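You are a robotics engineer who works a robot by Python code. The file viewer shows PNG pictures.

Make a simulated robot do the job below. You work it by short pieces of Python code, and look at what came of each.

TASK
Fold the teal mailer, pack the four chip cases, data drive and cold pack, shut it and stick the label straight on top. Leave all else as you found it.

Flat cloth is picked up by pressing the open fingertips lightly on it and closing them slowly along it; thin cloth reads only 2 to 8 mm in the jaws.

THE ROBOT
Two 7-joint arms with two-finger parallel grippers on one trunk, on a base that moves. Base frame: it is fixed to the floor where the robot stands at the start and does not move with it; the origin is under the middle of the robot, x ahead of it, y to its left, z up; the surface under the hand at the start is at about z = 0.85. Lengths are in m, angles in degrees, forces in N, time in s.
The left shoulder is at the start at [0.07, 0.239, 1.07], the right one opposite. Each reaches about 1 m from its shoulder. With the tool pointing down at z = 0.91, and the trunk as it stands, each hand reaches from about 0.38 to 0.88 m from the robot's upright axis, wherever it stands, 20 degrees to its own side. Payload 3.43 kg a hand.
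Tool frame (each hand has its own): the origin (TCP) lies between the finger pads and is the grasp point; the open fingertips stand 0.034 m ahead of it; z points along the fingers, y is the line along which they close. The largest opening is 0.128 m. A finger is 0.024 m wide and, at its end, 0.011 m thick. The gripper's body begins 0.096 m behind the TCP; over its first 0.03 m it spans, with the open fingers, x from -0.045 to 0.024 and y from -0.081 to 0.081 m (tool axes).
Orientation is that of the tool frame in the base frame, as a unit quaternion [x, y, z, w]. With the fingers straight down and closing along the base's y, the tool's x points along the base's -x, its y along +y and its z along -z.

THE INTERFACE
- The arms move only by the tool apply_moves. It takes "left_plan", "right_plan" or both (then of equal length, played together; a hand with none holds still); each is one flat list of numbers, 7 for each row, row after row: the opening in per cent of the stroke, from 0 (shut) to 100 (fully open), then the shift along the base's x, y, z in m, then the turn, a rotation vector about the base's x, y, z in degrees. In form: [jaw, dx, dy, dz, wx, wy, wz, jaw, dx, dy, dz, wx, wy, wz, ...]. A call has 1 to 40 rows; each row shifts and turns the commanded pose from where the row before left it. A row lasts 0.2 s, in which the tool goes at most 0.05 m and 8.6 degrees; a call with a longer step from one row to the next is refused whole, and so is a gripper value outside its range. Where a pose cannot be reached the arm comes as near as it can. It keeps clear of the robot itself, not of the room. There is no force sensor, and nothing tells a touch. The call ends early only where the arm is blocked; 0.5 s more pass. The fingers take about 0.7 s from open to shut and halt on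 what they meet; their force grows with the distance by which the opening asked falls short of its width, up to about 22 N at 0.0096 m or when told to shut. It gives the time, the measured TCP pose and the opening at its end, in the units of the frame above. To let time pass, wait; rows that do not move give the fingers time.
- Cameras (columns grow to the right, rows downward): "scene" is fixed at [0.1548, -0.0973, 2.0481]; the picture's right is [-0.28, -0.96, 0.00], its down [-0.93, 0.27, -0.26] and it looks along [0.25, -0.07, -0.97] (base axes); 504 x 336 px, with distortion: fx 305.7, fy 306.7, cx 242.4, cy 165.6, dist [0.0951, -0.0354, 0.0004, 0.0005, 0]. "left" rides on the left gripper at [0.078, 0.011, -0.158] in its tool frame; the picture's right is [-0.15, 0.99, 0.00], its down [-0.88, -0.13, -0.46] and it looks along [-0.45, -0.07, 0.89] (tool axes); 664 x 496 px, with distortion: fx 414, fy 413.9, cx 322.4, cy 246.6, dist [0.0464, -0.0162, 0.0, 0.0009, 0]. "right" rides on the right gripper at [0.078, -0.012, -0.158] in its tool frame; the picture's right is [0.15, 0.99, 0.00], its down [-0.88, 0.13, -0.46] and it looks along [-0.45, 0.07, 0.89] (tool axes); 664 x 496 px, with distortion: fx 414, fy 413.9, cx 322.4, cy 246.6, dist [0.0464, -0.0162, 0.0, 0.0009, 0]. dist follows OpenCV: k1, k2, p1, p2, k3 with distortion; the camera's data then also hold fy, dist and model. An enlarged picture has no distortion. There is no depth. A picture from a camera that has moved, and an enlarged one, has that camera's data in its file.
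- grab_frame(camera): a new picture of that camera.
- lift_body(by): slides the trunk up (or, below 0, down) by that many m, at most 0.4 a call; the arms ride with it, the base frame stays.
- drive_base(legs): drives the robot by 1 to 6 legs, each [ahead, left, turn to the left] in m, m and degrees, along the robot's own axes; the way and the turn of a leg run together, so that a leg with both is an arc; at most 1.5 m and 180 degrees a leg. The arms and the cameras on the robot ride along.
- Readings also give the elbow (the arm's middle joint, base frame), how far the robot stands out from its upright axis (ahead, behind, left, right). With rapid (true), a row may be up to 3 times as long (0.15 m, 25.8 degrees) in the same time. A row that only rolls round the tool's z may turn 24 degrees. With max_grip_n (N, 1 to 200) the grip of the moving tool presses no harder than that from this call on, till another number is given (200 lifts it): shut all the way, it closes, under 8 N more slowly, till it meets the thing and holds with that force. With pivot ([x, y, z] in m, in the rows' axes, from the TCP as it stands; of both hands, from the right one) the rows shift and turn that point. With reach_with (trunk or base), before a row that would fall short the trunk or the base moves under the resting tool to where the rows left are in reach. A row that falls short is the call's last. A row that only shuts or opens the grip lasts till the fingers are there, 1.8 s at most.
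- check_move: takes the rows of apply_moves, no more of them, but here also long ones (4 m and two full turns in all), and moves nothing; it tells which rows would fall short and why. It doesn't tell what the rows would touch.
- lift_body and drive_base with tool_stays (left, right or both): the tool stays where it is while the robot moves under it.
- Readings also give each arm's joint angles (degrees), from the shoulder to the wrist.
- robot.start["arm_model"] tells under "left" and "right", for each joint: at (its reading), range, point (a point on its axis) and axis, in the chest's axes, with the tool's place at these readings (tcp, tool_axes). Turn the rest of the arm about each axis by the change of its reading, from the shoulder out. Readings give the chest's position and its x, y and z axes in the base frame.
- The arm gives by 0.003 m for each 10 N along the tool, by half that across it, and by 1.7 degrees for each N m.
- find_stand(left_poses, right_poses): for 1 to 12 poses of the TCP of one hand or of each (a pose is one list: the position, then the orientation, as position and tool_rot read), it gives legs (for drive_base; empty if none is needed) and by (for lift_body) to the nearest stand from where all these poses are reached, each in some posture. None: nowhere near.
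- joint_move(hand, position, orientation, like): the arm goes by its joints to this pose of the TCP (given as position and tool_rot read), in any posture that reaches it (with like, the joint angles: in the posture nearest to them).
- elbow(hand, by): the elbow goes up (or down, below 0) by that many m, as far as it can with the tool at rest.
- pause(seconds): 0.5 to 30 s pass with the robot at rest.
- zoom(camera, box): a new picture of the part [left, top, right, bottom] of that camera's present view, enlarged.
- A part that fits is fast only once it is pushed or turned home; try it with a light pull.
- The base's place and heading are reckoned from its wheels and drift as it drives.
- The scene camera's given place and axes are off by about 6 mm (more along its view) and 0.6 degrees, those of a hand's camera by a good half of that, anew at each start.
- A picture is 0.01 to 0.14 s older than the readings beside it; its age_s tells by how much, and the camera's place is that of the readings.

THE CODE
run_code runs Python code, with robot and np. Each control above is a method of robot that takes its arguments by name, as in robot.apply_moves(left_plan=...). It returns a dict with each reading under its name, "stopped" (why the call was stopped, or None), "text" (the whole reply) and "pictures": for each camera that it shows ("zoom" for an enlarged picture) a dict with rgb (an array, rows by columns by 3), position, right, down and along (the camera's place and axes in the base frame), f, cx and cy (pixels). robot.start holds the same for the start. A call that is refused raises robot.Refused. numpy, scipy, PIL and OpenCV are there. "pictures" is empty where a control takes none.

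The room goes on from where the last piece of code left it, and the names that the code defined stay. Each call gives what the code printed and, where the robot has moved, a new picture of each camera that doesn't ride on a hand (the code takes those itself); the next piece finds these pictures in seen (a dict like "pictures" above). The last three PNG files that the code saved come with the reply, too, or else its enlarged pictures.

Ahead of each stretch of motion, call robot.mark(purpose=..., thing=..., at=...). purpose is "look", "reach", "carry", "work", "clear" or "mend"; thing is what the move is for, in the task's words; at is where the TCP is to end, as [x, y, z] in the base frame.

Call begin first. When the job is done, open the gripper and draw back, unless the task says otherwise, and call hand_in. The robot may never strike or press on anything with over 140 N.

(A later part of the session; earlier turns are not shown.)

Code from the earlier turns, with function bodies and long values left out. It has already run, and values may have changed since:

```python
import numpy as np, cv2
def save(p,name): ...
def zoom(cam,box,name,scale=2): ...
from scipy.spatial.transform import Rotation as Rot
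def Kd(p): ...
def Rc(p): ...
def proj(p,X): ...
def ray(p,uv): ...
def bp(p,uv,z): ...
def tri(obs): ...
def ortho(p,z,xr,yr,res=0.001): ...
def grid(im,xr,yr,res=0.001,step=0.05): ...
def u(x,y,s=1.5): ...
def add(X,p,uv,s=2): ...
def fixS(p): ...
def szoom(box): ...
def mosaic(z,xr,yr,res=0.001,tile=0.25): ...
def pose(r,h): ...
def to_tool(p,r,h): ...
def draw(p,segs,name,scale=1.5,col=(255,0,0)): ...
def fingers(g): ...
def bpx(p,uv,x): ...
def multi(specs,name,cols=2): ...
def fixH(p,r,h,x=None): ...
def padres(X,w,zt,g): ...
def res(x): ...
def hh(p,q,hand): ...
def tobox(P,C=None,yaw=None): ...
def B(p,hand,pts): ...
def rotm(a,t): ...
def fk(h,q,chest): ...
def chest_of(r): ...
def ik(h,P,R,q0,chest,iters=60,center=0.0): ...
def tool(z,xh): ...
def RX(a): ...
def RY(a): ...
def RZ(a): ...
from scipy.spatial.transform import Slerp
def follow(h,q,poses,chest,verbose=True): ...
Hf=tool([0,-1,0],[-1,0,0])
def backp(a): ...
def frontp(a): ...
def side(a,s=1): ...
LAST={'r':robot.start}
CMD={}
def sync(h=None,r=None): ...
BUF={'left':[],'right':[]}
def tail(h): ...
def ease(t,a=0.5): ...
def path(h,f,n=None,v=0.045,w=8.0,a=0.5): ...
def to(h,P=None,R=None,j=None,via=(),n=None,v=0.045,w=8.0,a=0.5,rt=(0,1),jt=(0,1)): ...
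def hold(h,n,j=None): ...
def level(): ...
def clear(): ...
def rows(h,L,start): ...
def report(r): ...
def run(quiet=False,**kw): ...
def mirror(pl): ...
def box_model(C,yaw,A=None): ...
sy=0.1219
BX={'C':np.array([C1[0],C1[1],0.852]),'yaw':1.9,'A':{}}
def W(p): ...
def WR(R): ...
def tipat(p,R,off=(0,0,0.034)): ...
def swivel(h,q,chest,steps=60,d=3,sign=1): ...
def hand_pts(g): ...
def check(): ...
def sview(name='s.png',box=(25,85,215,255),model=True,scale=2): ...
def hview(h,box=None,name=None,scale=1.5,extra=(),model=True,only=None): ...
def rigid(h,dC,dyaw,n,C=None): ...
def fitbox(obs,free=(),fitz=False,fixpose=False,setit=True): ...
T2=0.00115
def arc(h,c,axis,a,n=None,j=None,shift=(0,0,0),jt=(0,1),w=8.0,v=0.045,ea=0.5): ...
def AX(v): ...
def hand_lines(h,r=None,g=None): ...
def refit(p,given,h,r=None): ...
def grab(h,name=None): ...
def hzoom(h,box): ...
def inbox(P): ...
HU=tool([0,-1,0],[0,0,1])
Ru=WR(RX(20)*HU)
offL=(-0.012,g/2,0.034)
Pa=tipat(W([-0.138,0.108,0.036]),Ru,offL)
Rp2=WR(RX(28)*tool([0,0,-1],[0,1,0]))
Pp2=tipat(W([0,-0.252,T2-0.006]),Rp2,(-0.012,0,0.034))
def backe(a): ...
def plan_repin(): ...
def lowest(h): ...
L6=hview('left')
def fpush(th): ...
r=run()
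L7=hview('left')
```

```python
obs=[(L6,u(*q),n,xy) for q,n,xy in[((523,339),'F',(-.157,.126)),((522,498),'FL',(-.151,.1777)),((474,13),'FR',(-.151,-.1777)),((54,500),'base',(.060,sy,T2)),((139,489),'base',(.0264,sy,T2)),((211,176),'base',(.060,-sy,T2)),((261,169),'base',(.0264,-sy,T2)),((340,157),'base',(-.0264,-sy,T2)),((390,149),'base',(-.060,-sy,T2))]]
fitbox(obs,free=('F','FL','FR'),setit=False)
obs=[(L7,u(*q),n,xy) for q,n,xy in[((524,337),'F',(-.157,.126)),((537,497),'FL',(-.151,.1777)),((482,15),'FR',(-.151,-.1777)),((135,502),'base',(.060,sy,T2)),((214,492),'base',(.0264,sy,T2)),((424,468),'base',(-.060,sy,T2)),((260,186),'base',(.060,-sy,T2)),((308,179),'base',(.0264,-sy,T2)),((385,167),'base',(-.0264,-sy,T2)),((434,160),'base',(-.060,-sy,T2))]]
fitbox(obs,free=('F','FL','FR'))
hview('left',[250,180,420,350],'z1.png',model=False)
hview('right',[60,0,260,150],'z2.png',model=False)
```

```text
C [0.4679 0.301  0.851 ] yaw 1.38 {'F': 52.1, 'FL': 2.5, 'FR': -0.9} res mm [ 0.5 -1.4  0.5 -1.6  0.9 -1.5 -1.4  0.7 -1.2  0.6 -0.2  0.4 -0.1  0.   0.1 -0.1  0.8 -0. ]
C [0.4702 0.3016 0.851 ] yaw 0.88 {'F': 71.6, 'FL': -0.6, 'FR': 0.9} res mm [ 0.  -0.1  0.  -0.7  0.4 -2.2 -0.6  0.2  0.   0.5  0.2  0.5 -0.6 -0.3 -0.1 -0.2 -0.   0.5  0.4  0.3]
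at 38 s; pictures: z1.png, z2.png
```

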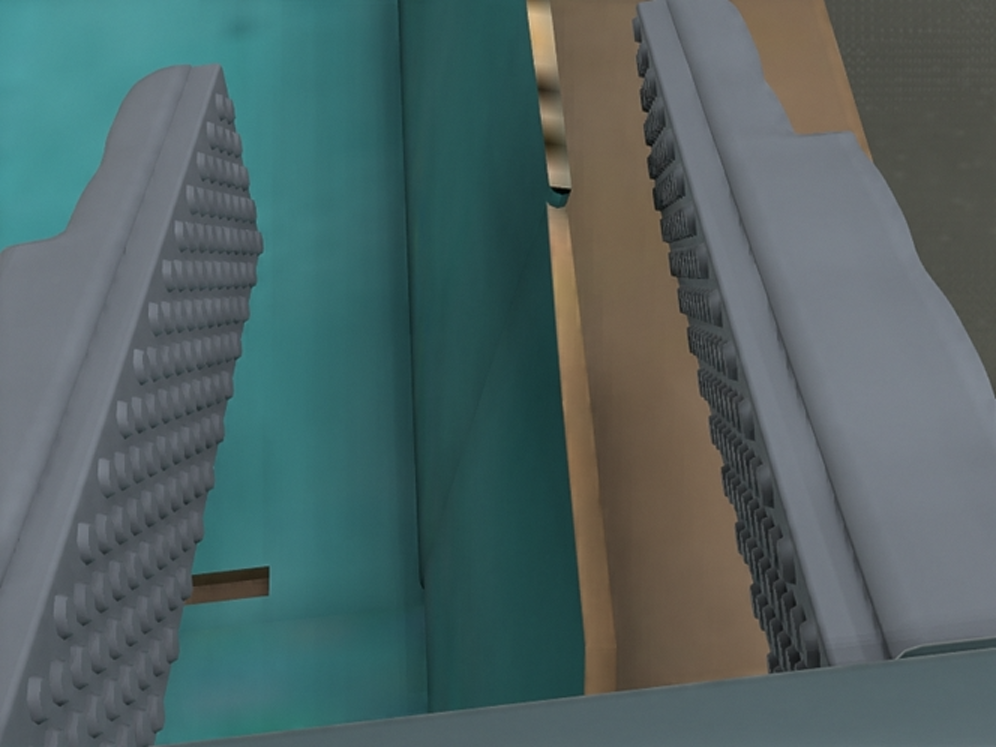

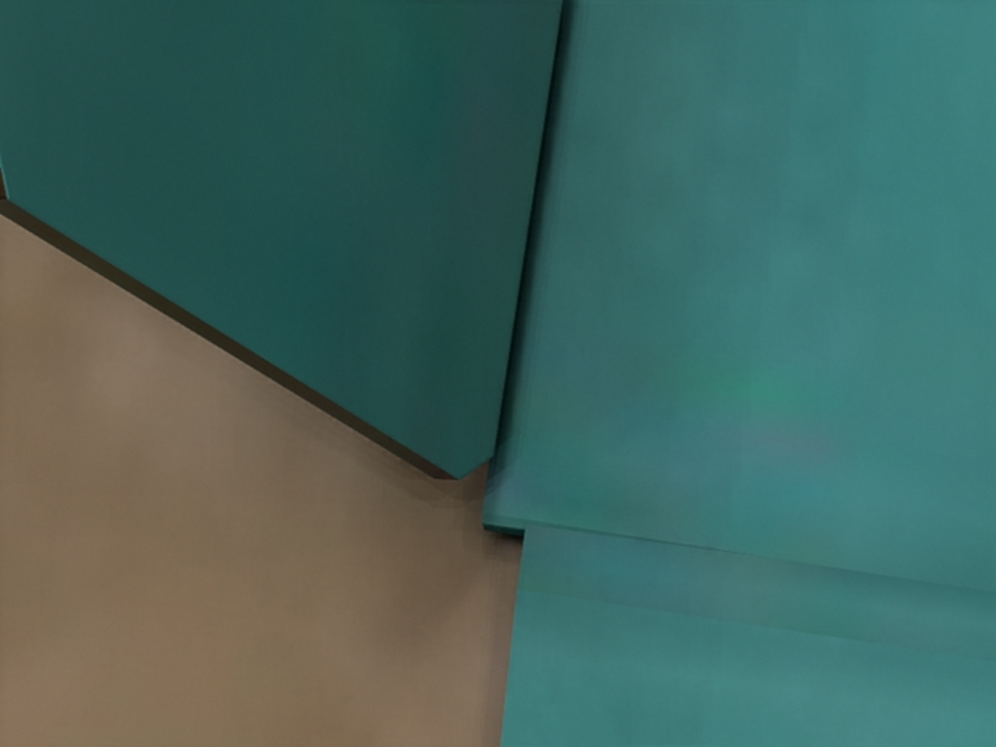

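```python
CMD['left']=(CMD['left'][0]+np.array([0,0.001,0]),CMD['left'][1],CMD['left'][2])
clear()
path('left',lambda t:(fpush(70+80*t),Ru,36),n=7,a=0.4)
robot.mark(purpose='work',thing='teal mailer: front wall',at=tail('left')[0].tolist())
r=run(); BX['A'].update(F=150,FL=0,FR=0)
L8=hview('left'); R8=hview('right'); S8=sview()
```

```text
left pos [0.4579 0.4363 0.9099] err mm [-1.5 -1.2  5.5] rot err [-1.1  1.2 -0.9] open 0.0482 q [18.0, 48.7, -29.8, 116.6, 110.8, -58.0, 119.2] elb [0.1877, 0.8568, 0.9382]
right pos [0.477  0.0405 0.8885] err mm [ 1.2 -2.6  5.7] rot err [ 0.3 -0.  -0.7] open 0.1155 q [70.7, 67.4, -85.3, 119.8, -83.6, 60.7, -44.1] elb [0.2556, -0.3176, 1.1477]
t 40.2 stopped None
at 42 s; pictures: scene, l.png, r.png, s.png
```

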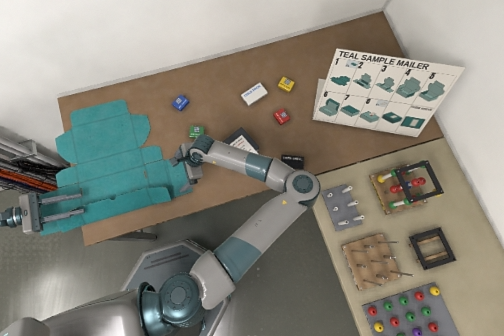

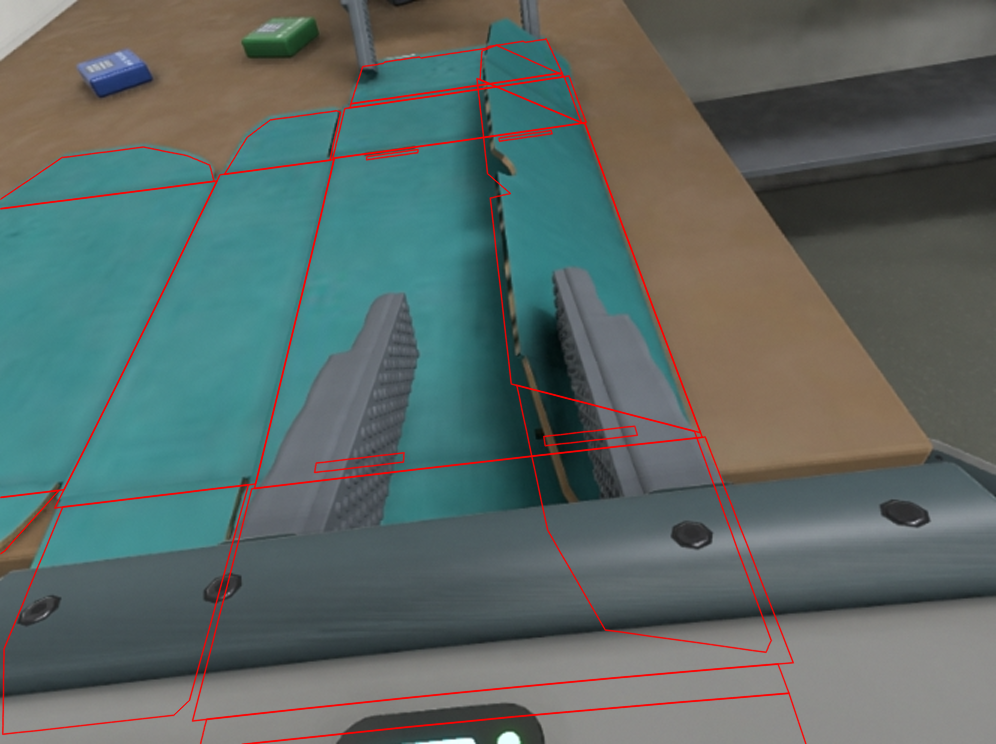

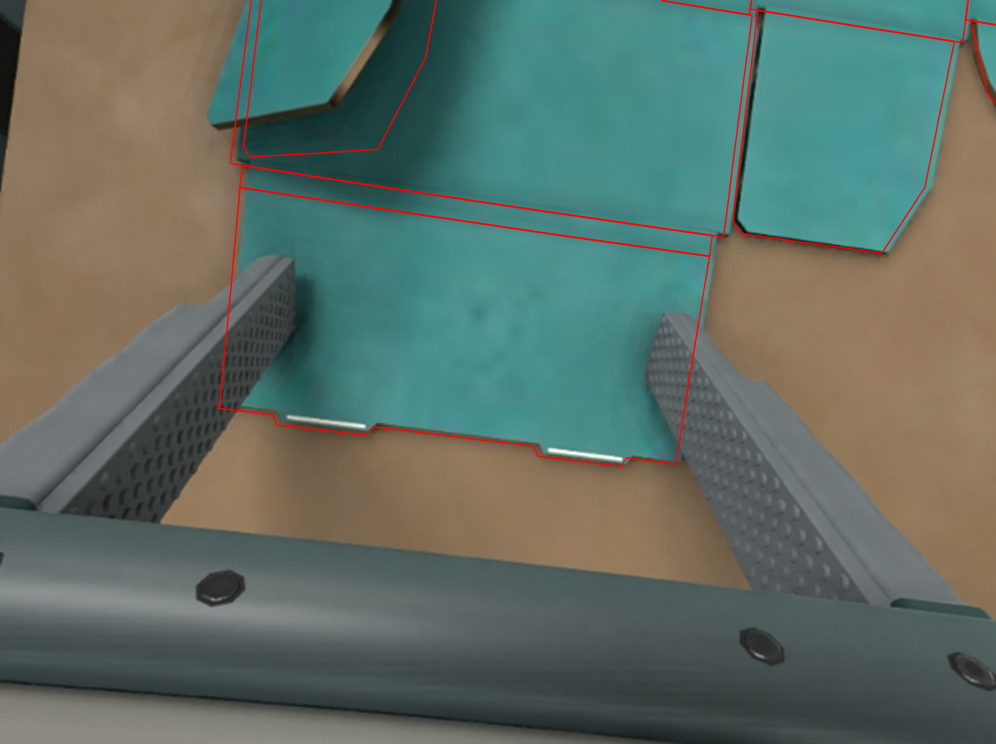

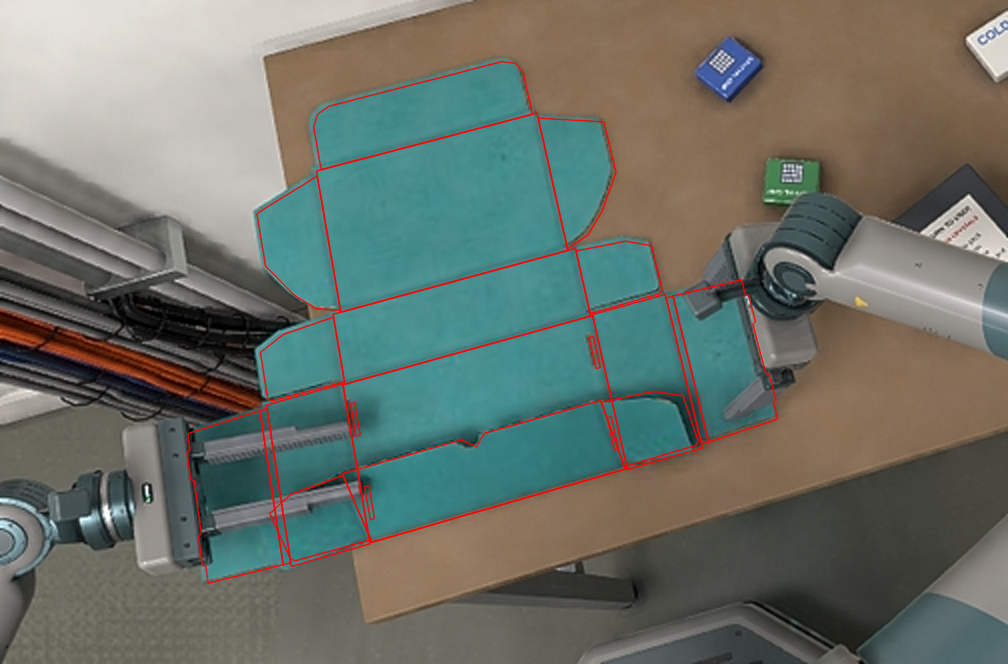

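```python
obs=[(L8,u(*q),n,xy) for q,n,xy in[((520,353),'F',(-.157,.126)),((571,498),'FL',(-.151,.1777)),((493,22),'FR',(-.151,-.1777)),((367,153),'base',(.060,-sy,T2)),((417,147),'base',(.0264,-sy,T2)),((247,479),'base',(.083,.126,T2)),((60,484),'B',(.158,.119,T2)),((497,149),'F',(-.157,-.011)),((501,173),'F',(-.157,.011))]]
obs+=[(R8,u(*q),n,xy) for q,n,xy in[((332,105),'FR',(-.1387,-.2025)),((218,126),'FR',(-.089,-.2025)),((683,461),'R3',(.076,-.2835)),((888,252),'BR',(.1387,-.2025))]]
fitbox(obs,free=('F','FL','FR'))
hview('right',[100,0,300,130],'z2.png',model=False)
clear()
path('left',lambda t:(fpush(148-88*t),Ru,36),n=7,a=0.4)
r=run(); BX['A'].update(F=75,FL=0,FR=0)
L9=hview('left'); R9=hview('right')
```

```text
C [0.4718 0.3014 0.851 ] yaw 0.83 {'F': 140.5, 'FL': -4.3, 'FR': -9.5} res mm [ 1.6  1.8  0.6  0.7  1.2 -0.3 -2.5  2.2 -1.6  1.4 -0.1  1.2 -1.6  2.7 -0.3  1.  -0.7  0.8 -2.3  2.1 -1.2  3.7 -1.3  1.3 -1.2  0.9]
left pos [0.3729 0.4361 0.9246] err mm [1.  0.  1.7] rot err [-0.   0.   0.1] open 0.0459 q [7.4, 56.9, -27.3, 132.2, 106.3, -48.6, 123.8] elb [0.1306, 0.8954, 0.9694]
right pos [0.4771 0.0405 0.8885] err mm [ 1.3 -2.6  5.7] rot err [ 0.3 -0.  -0.6] open 0.1155 q [70.7, 67.6, -85.3, 120.2, -83.6, 60.6, -44.0] elb [0.2542, -0.3171, 1.1471]
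t 44.1 stopped None
at 44 s; pictures: scene, z2.png, l.png, r.png
```

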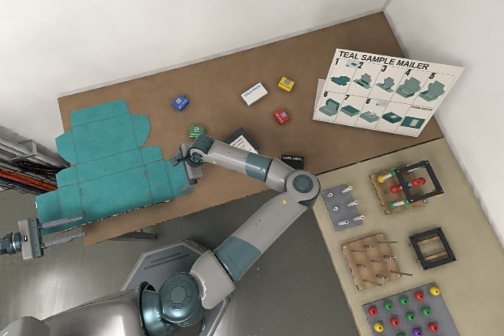

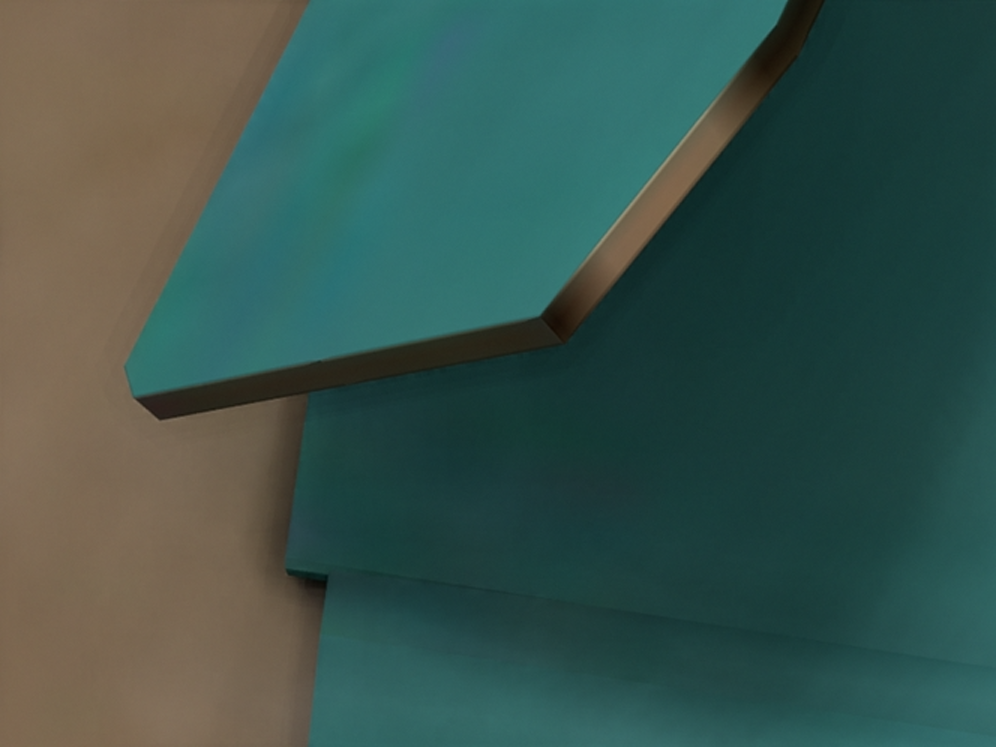

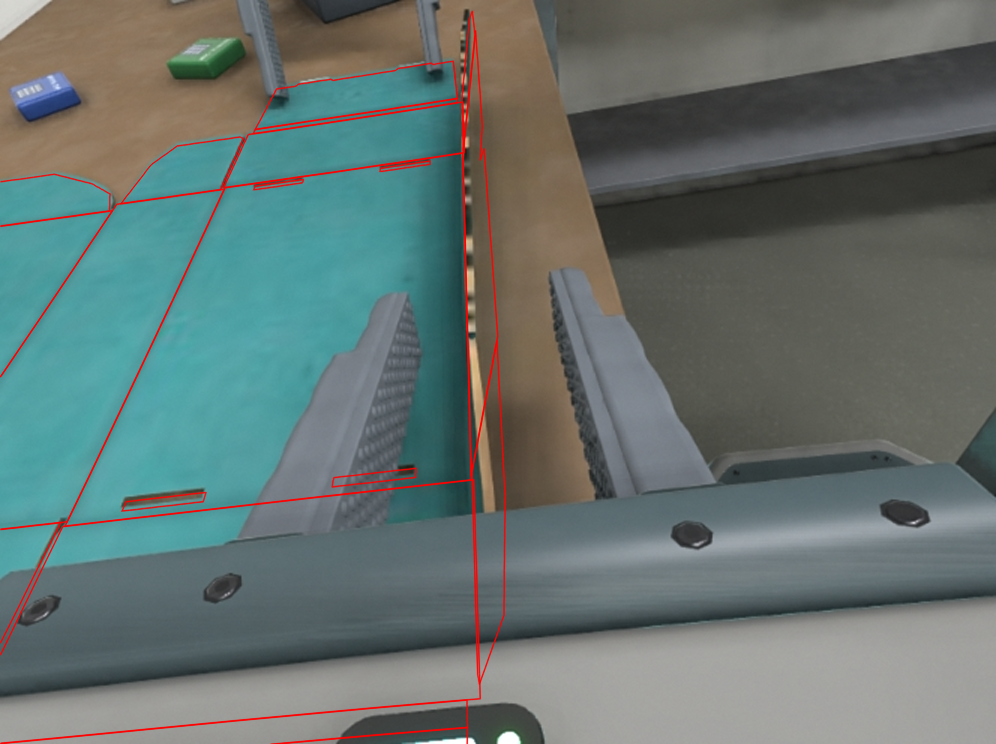

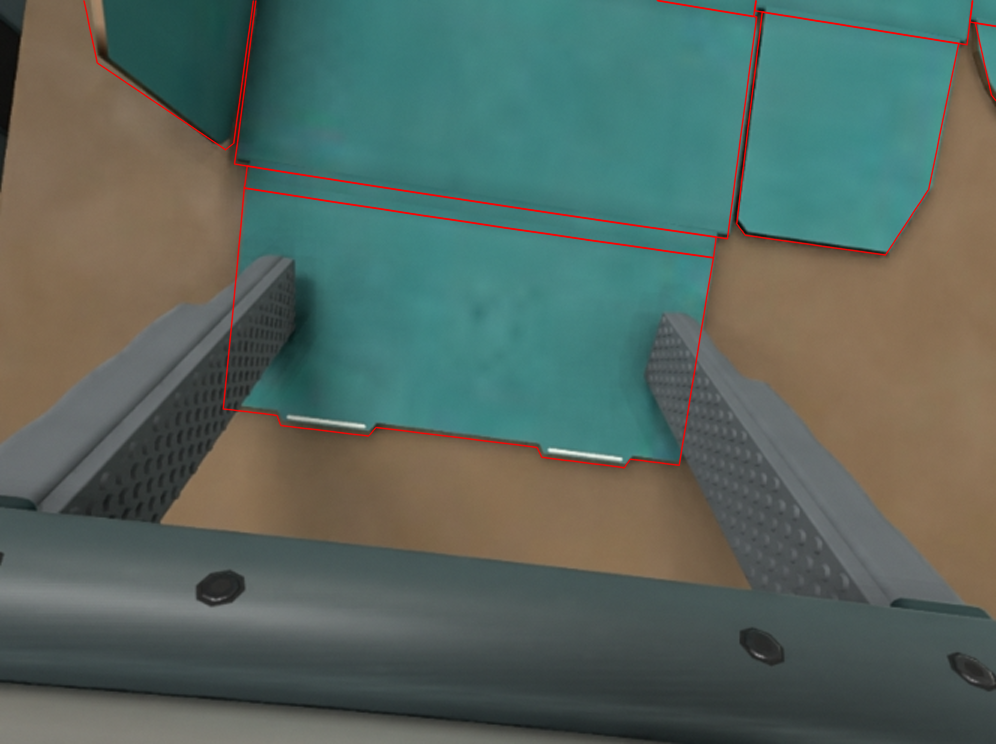

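```python
obs=[(L9,u(*q),n,xy) for q,n,xy in[((471,336),'F',(-.157,.126)),((488,497),'FL',(-.151,.1777)),((468,11),'FR',(-.151,-.1777)),((123,502),'base',(.060,sy,T2)),((203,493),'base',(.0264,sy,T2)),((414,469),'base',(-.060,sy,T2)),((255,185),'base',(.060,-sy,T2)),((303,179),'base',(.0264,-sy,T2)),((381,167),'base',(-.0264,-sy,T2)),((430,160),'base',(-.060,-sy,T2))]]
fitbox(obs,free=('F','FL','FR'))
clear()
path('left',lambda t:(fpush(70+73*t),Ru,36),n=6,a=0.4); hold('left',25)
robot.mark(purpose='work',thing='teal mailer: front wall',at=tail('left')[0].tolist())
r=run()
path('left',lambda t:(fpush(143-73*t),Ru,36),n=6,a=0.4)
r=run(); BX['A'].update(F=88,FL=0,FR=0)
L10=hview('left')
```

```text
C [0.4715 0.3009 0.851 ] yaw 0.57 {'F': 80.8, 'FL': -3.6, 'FR': -3.9} res mm [ 0.1 -0.4 -0.  -0.7  0.  -1.  -0.4  0.4 -0.1  0.3  0.1  0.5 -0.2  0.1  0.3 -0.5 -0.2  0.2  0.4  0. ]
left pos [0.4578 0.4356 0.913 ] err mm [ 0.7 -1.3  2.7] rot err [-0.2  0.3 -0.3] open 0.047 q [18.5, 49.5, -30.4, 118.2, 109.3, -56.6, 120.6] elb [0.1861, 0.8616, 0.9449]
right pos [0.4771 0.0406 0.8885] err mm [ 1.3 -2.5  5.7] rot err [ 0.3  0.  -0.8] open 0.1155 q [70.7, 67.6, -85.3, 120.2, -83.7, 60.6, -43.8] elb [0.2542, -0.3171, 1.1471]
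t 50.4 stopped None
left pos [0.3864 0.4377 0.9276] err mm [ 2.5  1.5 -0.8] rot err [-0.  0.  0.] open 0.046 q [9.9, 56.4, -28.1, 130.6, 107.2, -49.5, 123.9] elb [0.1401, 0.8944, 0.9686]
right pos [0.4772 0.0406 0.8885] err mm [ 1.4 -2.5  5.7] rot err [ 0.3  0.  -0.8] open 0.1155 q [70.7, 67.7, -85.3, 120.2, -83.7, 60.6, -43.8] elb [0.2542, -0.3171, 1.1471]
t 52.1 stopped None
at 52 s; pictures: scene, l.png
```

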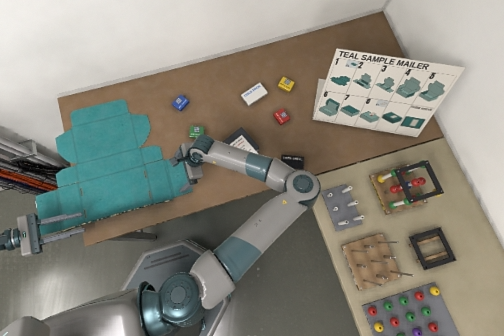

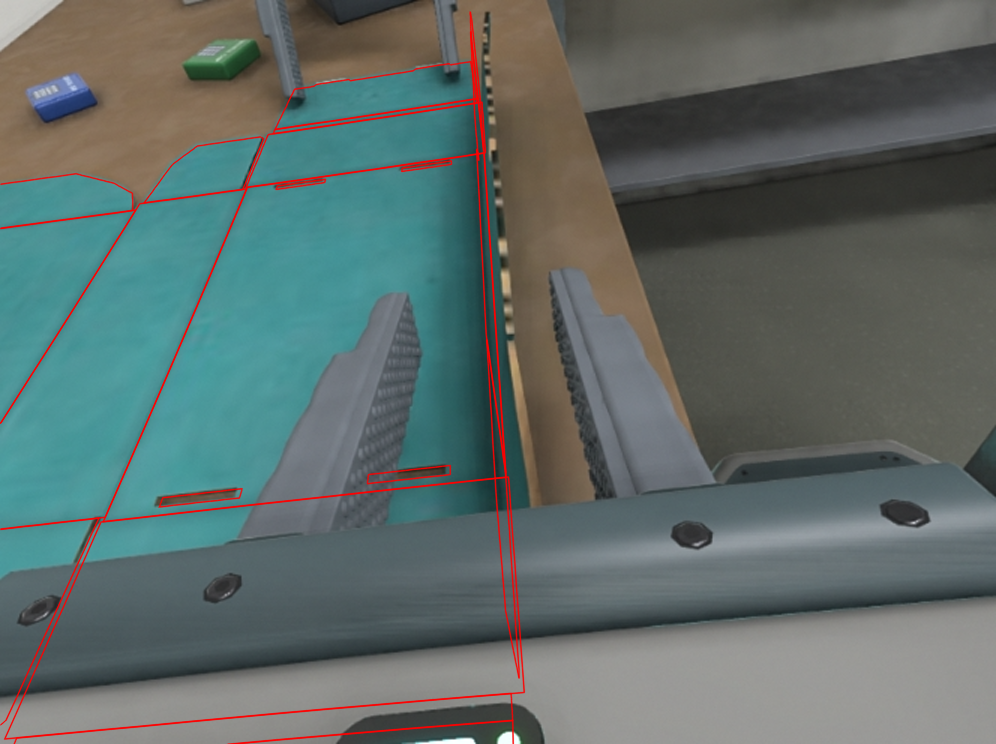

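```python
obs=[(L10,u(*q),n,xy) for q,n,xy in[((510,338),'F',(-.157,.126)),((534,497),'FL',(-.151,.1777)),((487,12),'FR',(-.151,-.1777)),((157,501),'base',(.060,sy,T2)),((237,491),'base',(.0264,sy,T2)),((446,468),'base',(-.060,sy,T2)),((276,185),'base',(.060,-sy,T2)),((324,178),'base',(.0264,-sy,T2)),((402,166),'base',(-.0264,-sy,T2)),((451,159),'base',(-.060,-sy,T2))]]
fitbox(obs,free=('F','FL','FR'))
sync('left'); CMD['left']=(CMD['left'][0],Ru,36.)
from scipy.interpolate import CubicSpline, RotationSpline if False else None
```

```text
Traceback (most recent call last):
  File "code43", line 5
    from scipy.interpolate import CubicSpline, RotationSpline if False else None
                                                              ^^
SyntaxError: invalid syntax
at 52 s; pictures: none, as the robot has not moved
```

```python
obs=[(L10,u(*q),n,xy) for q,n,xy in[((510,338),'F',(-.157,.126)),((534,497),'FL',(-.151,.1777)),((487,12),'FR',(-.151,-.1777)),((157,501),'base',(.060,sy,T2)),((237,491),'base',(.0264,sy,T2)),((446,468),'base',(-.060,sy,T2)),((276,185),'base',(.060,-sy,T2)),((324,178),'base',(.0264,-sy,T2)),((402,166),'base',(-.0264,-sy,T2)),((451,159),'base',(-.060,-sy,T2))]]
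fitbox(obs,free=('F','FL','FR'))
sync('left'); CMD['left']=(CMD['left'][0],Ru,36.)
def flow(h,wps,v=0.04,w=7.5,blend=1.0,slow_end=True,slow_start=True):
    """wps: (P,R,jaw) with None = unchanged. Corners are rounded over about `blend` rows."""
    K=[tail(h)]
    for wp in wps:
        wp=tuple(wp)+(None,)*(4-len(wp)); P,R,j,n=wp; p=K[-1]
        K.append((p[0] if P is None else np.array(P,float),p[1] if R is None else R,p[2] if j is None else j,n))
    T=[0.]
    for a,b in zip(K[:-1],K[1:]):
        T.append(T[-1]+max(np.linalg.norm(b[0]-a[0])/v,np.degrees((b[1]*a[1].inv()).magnitude())/w,abs(b[2]-a[2])/28,b[3] or 0,0.3))
    T=np.array(T); Ps=np.array([k[0] for k in K]); js=np.array([k[2] for k in K]); sl_=Slerp(T,Rot.concatenate([k[1] for k in K]))
    n=int(np.ceil(T[-1]+blend)); s=T[-1]/(n-blend); offs=np.linspace(-blend,0,9)
    for k in range(1,n+1):
        tt=np.clip((k+offs)*s,0,T[-1])
        P=np.array([np.interp(tt,T,Ps[:,i]).mean() for i in range(3)])
        BUF[h].append((P,sl_(tt).mean(),float(np.interp(tt,T,js).mean())))
    BUF[h][-1]=K[-1][:3]; return n
def hand_boxes(g,h):
    B_=[]
    for s in(1,-1):
        for z0,z1,t,wx in((-0.012,0.034,0.0105,0.012),(-0.08,-0.012,0.018,0.012),(-0.096,-0.08,0.024,0.015)):
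            ys=sorted([s*g/2,s*(g/2+t)]); B_.append(('finger%+d'%s,[-wx,ys[0],z0],[wx,ys[1],z1]))
    B_.append(('body',[-0.045,-0.081,-0.16],[0.024,0.081,-0.096]))
    cy=0.011 if h=='left' else -0.012
    B_.append(('cam',[0.03,cy-0.02,-0.19],[0.10,cy+0.02,-0.148])); B_.append(('wrist',[-0.05,-0.05,-0.29],[0.05,0.05,-0.16]))
    return B_
from matplotlib.path import Path as _P
```

```text
C [0.4719 0.3009 0.851 ] yaw 0.19 {'F': 81.4, 'FL': -3.6, 'FR': -2.5} res mm [ 0.1 -1.  -0.1 -1.1  0.  -0.8 -0.3 -0.5 -0.3  0.2  0.1  0.5  0.2  0.2  0.5  0.5 -0.3  1.3  0.2  1.2]
Traceback (most recent call last):
  File "code44", line 30, in <module>
    from matplotlib.path import Path as _P
ModuleNotFoundError: No module named 'matplotlib'
at 52 s; pictures: none, as the robot has not moved
```

```python
_flat=box_model(np.zeros(3),0,{}); SAMP={}
for n,pl in _flat.items():
    if n.startswith('slot'): continue
    c=(pl[:-1,:2]*1000).astype(np.float32); pts=[]
    for a,b in zip(pl[:-1],pl[1:]): pts+=list(np.linspace(a,b,int(np.linalg.norm(b-a)/0.003)+2))
    for x in np.arange(pl[:,0].min(),pl[:,0].max(),0.005):
        for y in np.arange(pl[:,1].min(),pl[:,1].max(),0.005):
            if cv2.pointPolygonTest(c,(float(x*1000),float(y*1000)),False)>0: pts.append([x,y,0])
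    SAMP[n]=np.array(pts)
def clearance(h,P,R,j,A=None,skip=()):
    box_model(BX['C'],BX['yaw'],BX['A'] if A is None else A); out={}; Ri=R.inv().as_matrix(); HB=hand_boxes(j*0.00128,h)
    for n,pts in SAMP.items():
        if n in skip: continue
        M=box_model.T[n]; Q=(pts@M[:3,:3].T+M[:3,3]-P)@Ri.T
        for name,lo,hi in HB:
            d=np.maximum(np.array(lo)-Q,Q-np.array(hi)); dist=np.linalg.norm(np.maximum(d,0),axis=1)+np.minimum(d.max(1),0)
            out[(n,name)]=dist.min()-T2
    low=1
    for name,lo,hi in HB:
        cs=P+R.apply([[x,y,z] for x in(lo[0],hi[0]) for y in(lo[1],hi[1]) for z in(lo[2],hi[2])])
        on=(cs[:,1]<0.442+0.029*(cs[:,0]-0.31))&(cs[:,0]>0.311-0.028*(cs[:,1]-0.44))
        if on.any(): out[('table',name)]=cs[on,2].min()-0.8498
    return out
def audit(h,Af=None,skip=(),lim=0.008,start=0):
    L=BUF[h]
    for i in range(start,len(L)):
        P,R,j=L[i]; A=dict(BX['A'])
        if Af: A.update(Af(i))
        c=clearance(h,P,R,j,A,skip); bad=sorted([(round(v*1000,1),k) for k,v in c.items() if v<lim])
        if bad: print(i,np.round(inbox(P),3),[(float(a),b) for a,b in bad[:4]])
clear()
Pg=W([0.131,0.206,0]); Rg=WR(Hf)
flow('left',[(W([-0.09,0.265,0.095]),WR(RX(12)*HU),28),(W([0.10,0.275,0.06]),WR(RY(15)*Hf),None),(W([0.131,0.265,0.0]),Rg,22),(Pg,None,None,2.5)],blend=1.5)
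audit('left'); print(check())
```

```text
20 rows; every row is in reach
True
at 52 s; pictures: scene
```

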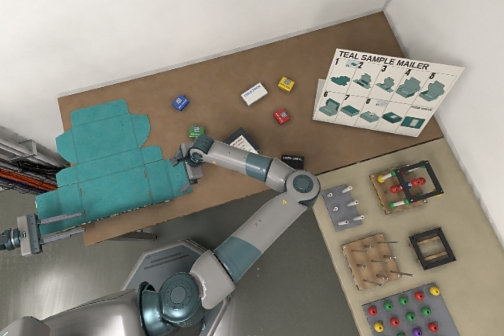

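```python
robot.mark(purpose='reach',thing='teal mailer: back wall',at=Pg.tolist())
r=run()
L11=hview('left',extra=hand_lines('left')); S11=sview()
```

```text
left pos [0.603  0.5044 0.8506] err mm [ 0.7 -2.9 -0.4] rot err [ 0.  -0.1  0.1] open 0.0282 q [25.3, 24.9, -9.4, 68.3, 116.5, -91.0, 1.6] elb [0.2618, 0.7183, 0.8713]
right pos [0.4772 0.0406 0.8885] err mm [ 1.4 -2.5  5.7] rot err [ 0.5 -0.  -0.7] open 0.1155 q [70.6, 67.7, -85.3, 120.3, -83.7, 60.4, -43.8] elb [0.25, -0.3214, 1.1474]
t 56.6 stopped None
at 57 s; pictures: scene, l.png, s.png
```

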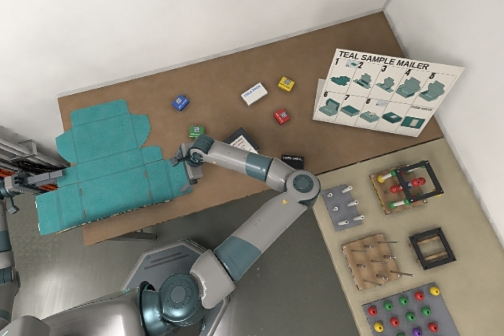

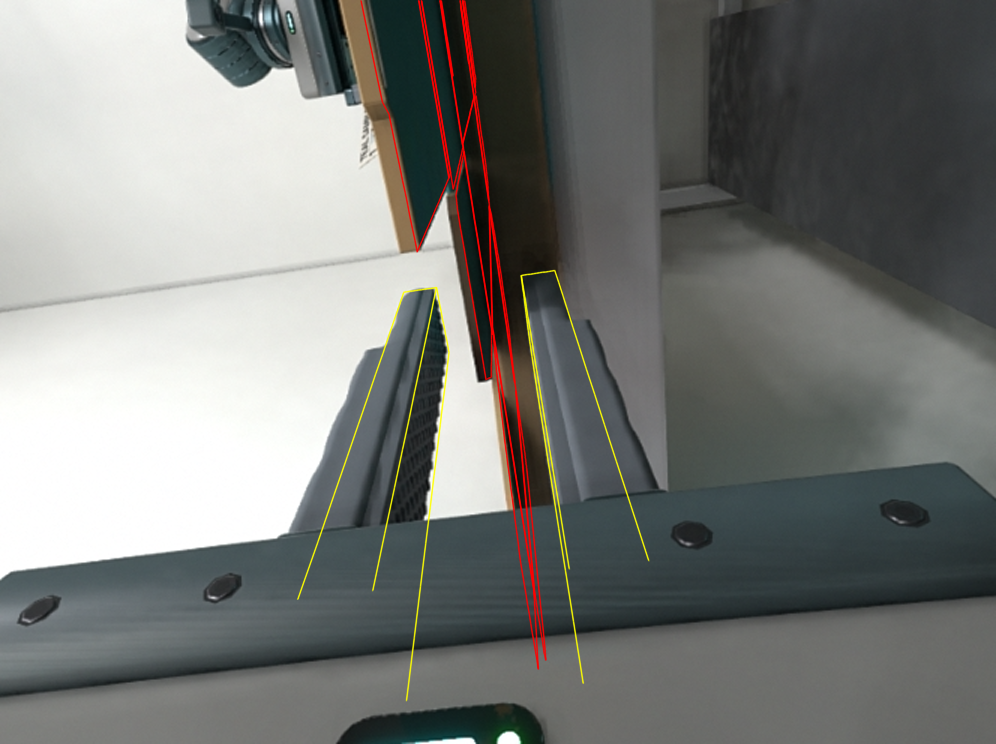

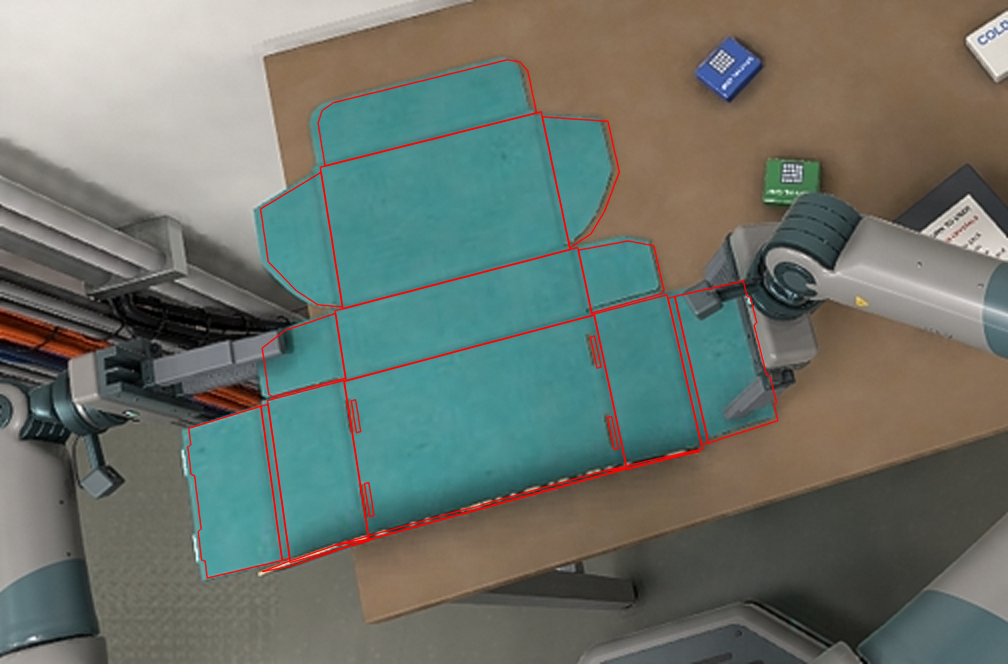

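```python
BX['yaw']=0.5; BX['C'][:2]=[0.4716,0.3015]
sync('left'); CMD['left']=(CMD['left'][0],Rg,22.)
clear(); to('left',tail('left')[0]+[0,0.002,0.0005],WR(Hf),j=0,n=2); hold('left',2)
cB=W([0.082,0,0.0005])
n=arc('left',cB,AX([0,-1,0]),136,ea=0.4,w=9.5 if False else 8.3); hold('left',8)
assert check()
robot.mark(purpose='work',thing='teal mailer: back wall',at=tail('left')[0].tolist())
r=run(); BX['A'].update(B=136,lid=10)
L12=hview('left'); R12=hview('right'); S12=sview()
```

```text
32 rows; every row is in reach
left pos [0.5145 0.5062 0.887 ] err mm [-0.8  0.6 -0.3] rot err [0.4 0.4 0.2] open 0.0022 q [12.2, 17.1, 10.9, 92.4, 107.2, -99.0, -118.0] elb [0.1841, 0.6746, 0.8171]
right pos [0.4774 0.0419 0.8879] err mm [ 1.6 -1.2  5.1] rot err [ 0.6 -0.  -0. ] open 0.1155 q [70.6, 67.5, -85.3, 120.1, -83.4, 60.6, -44.6] elb [0.2551, -0.3185, 1.1483]
t 63.1 stopped None
at 63 s; pictures: scene, l.png, r.png, s.png
```

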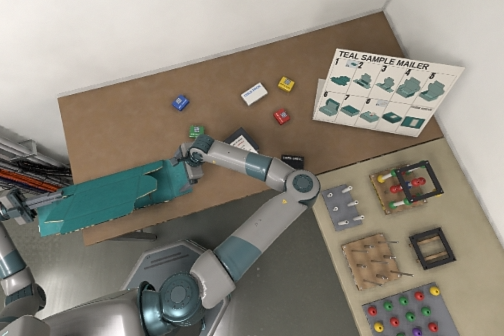

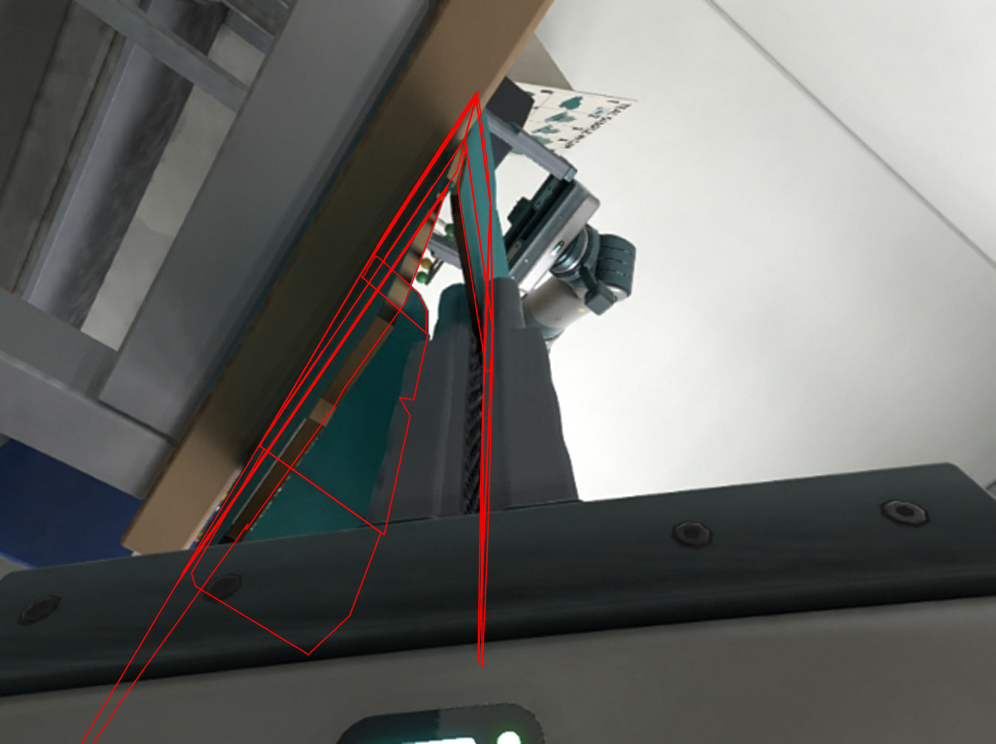

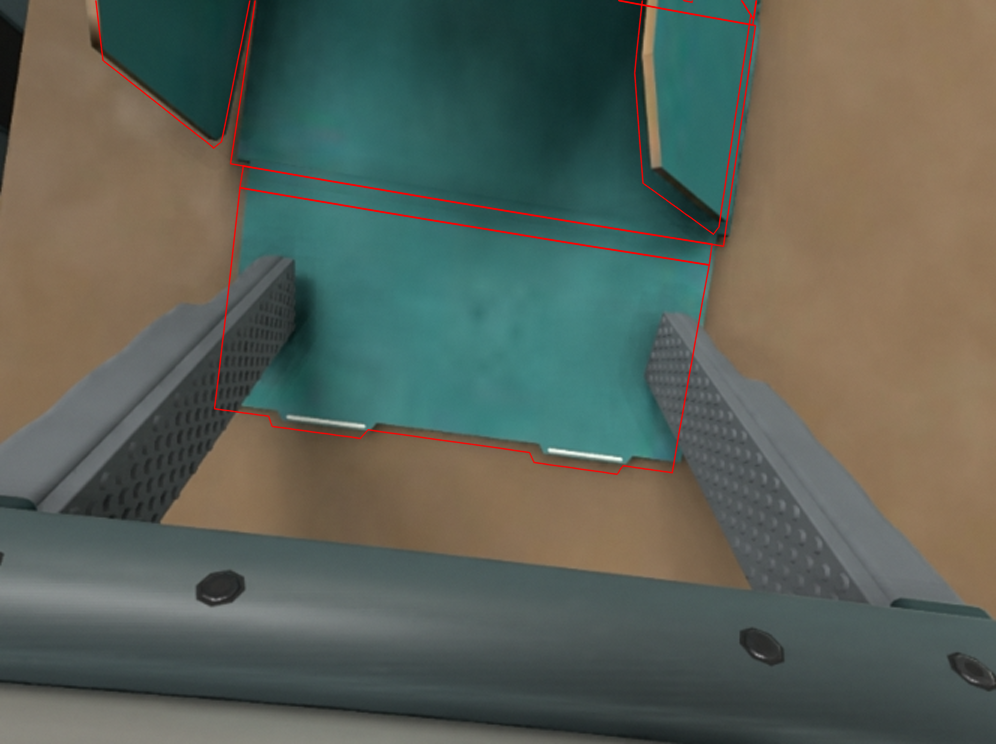

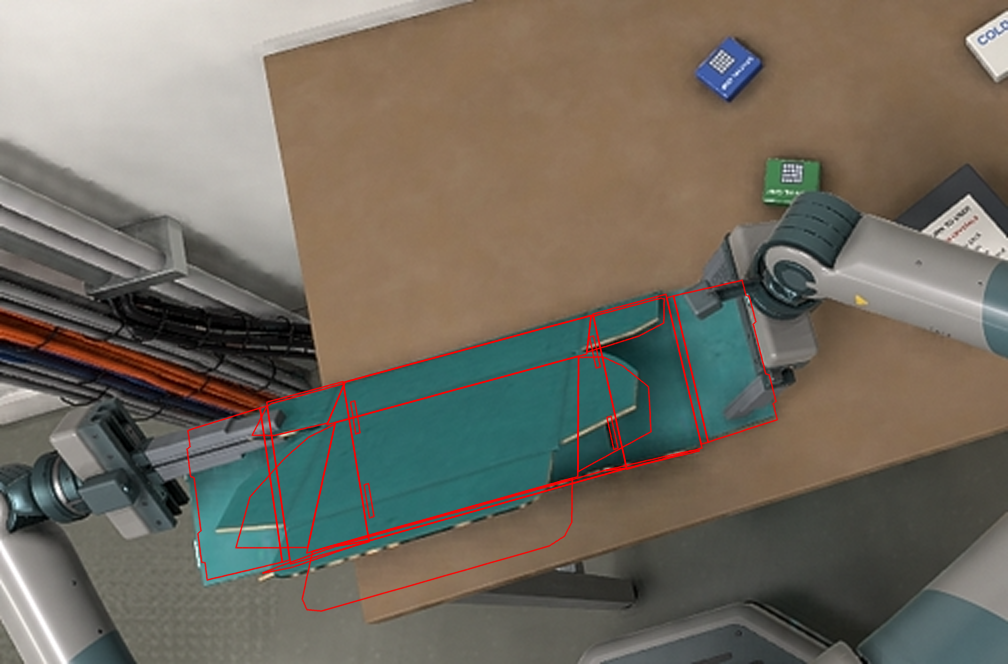

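```python
obs=[(R12,u(*q),n,xy) for q,n,xy in[((656,168),'BR',(.1387,-.2025)),((722,222),'BR',(.089,-.2025)),((683,461),'R3',(.076,-.2835)),((98,44),'FR',(-.1387,-.2025)),((218,140),'FR',(-.089,-.2025)),((731,236),'R1',(.083,-.2045,T2)),((238,161),'R1',(-.083,-.2045,T2))]]
obs+=[(S12,u(*q,2),n,xy) for q,n,xy in[((635,408),'dR',(.289,-.1845)),((217,529),'dL',(.289,.1845)),((552,452),'lid',(.319,-.118)),((206,585),'L3',(-.076,.2835))]]
fitbox(obs,free=('B','lid','F','BR','FR'))
S12=sview()
```

```text
C [0.471  0.3054 0.851 ] yaw 1.16 {'B': 135.0, 'lid': -0.5, 'F': 78.2, 'BR': -0.4, 'FR': -2.9} res mm [-0.  -0.2 -0.1 -0.7 -0.6 -0.6 -0.   1.3 -0.1 -0.3  0.2 -1.7 -0.8 -2.6  1.4 -0.2 -1.8  0.8  7.  -3.2 -2.2 -0.8]
at 63 s; pictures: s.png
```

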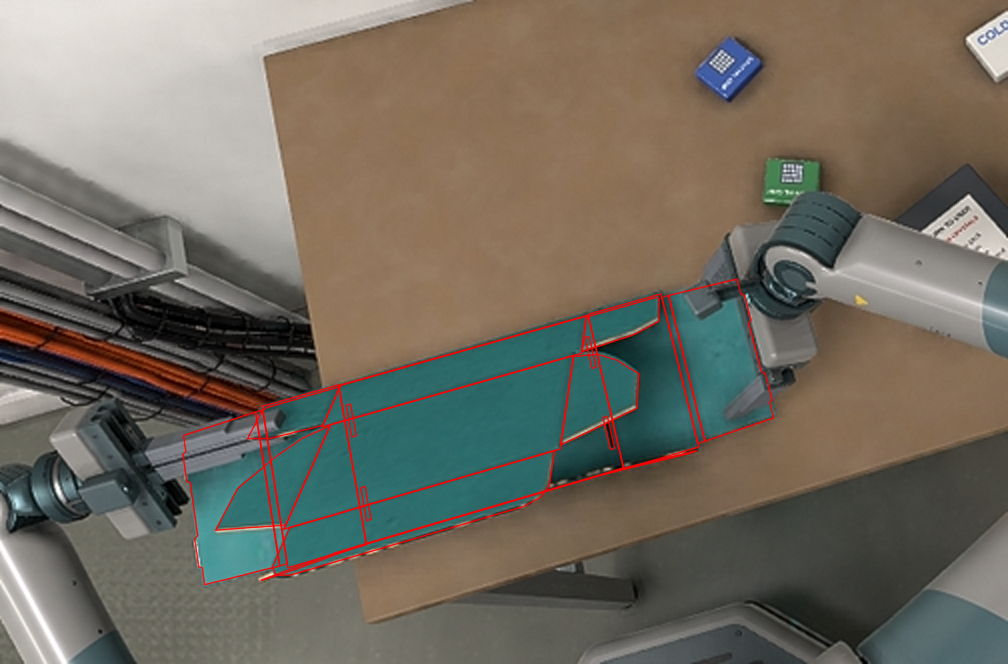

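```python
clear(); cB=W([0.082,0,0.0005])
arc('left',cB,AX([0,-1,0]),4,n=1); hold('left',10)
arc('left',cB,AX([0,-1,0]),-60,j=30,jt=(0.5,1),ea=0.4)
assert check()
r=run(); BX['A'].update(B=80,lid=0)
L13=hview('left'); R13=hview('right'); S13=sview()
```

```text
20 rows; every row is in reach
left pos [0.5586 0.5083 0.8995] err mm [-1.2  1.8  0.1] rot err [-0.1 -0.  -0.2] open 0.0385 q [18.3, 21.6, 3.2, 84.9, 111.8, -94.2, -65.3] elb [0.2206, 0.7003, 0.8436]
right pos [0.4774 0.042  0.8879] err mm [ 1.6 -1.1  5.1] rot err [ 0.6  0.1 -0. ] open 0.1155 q [70.6, 67.6, -85.3, 120.1, -83.4, 60.6, -44.6] elb [0.2551, -0.3185, 1.1483]
t 67.6 stopped None
at 68 s; pictures: scene, l.png, r.png, s.png
```

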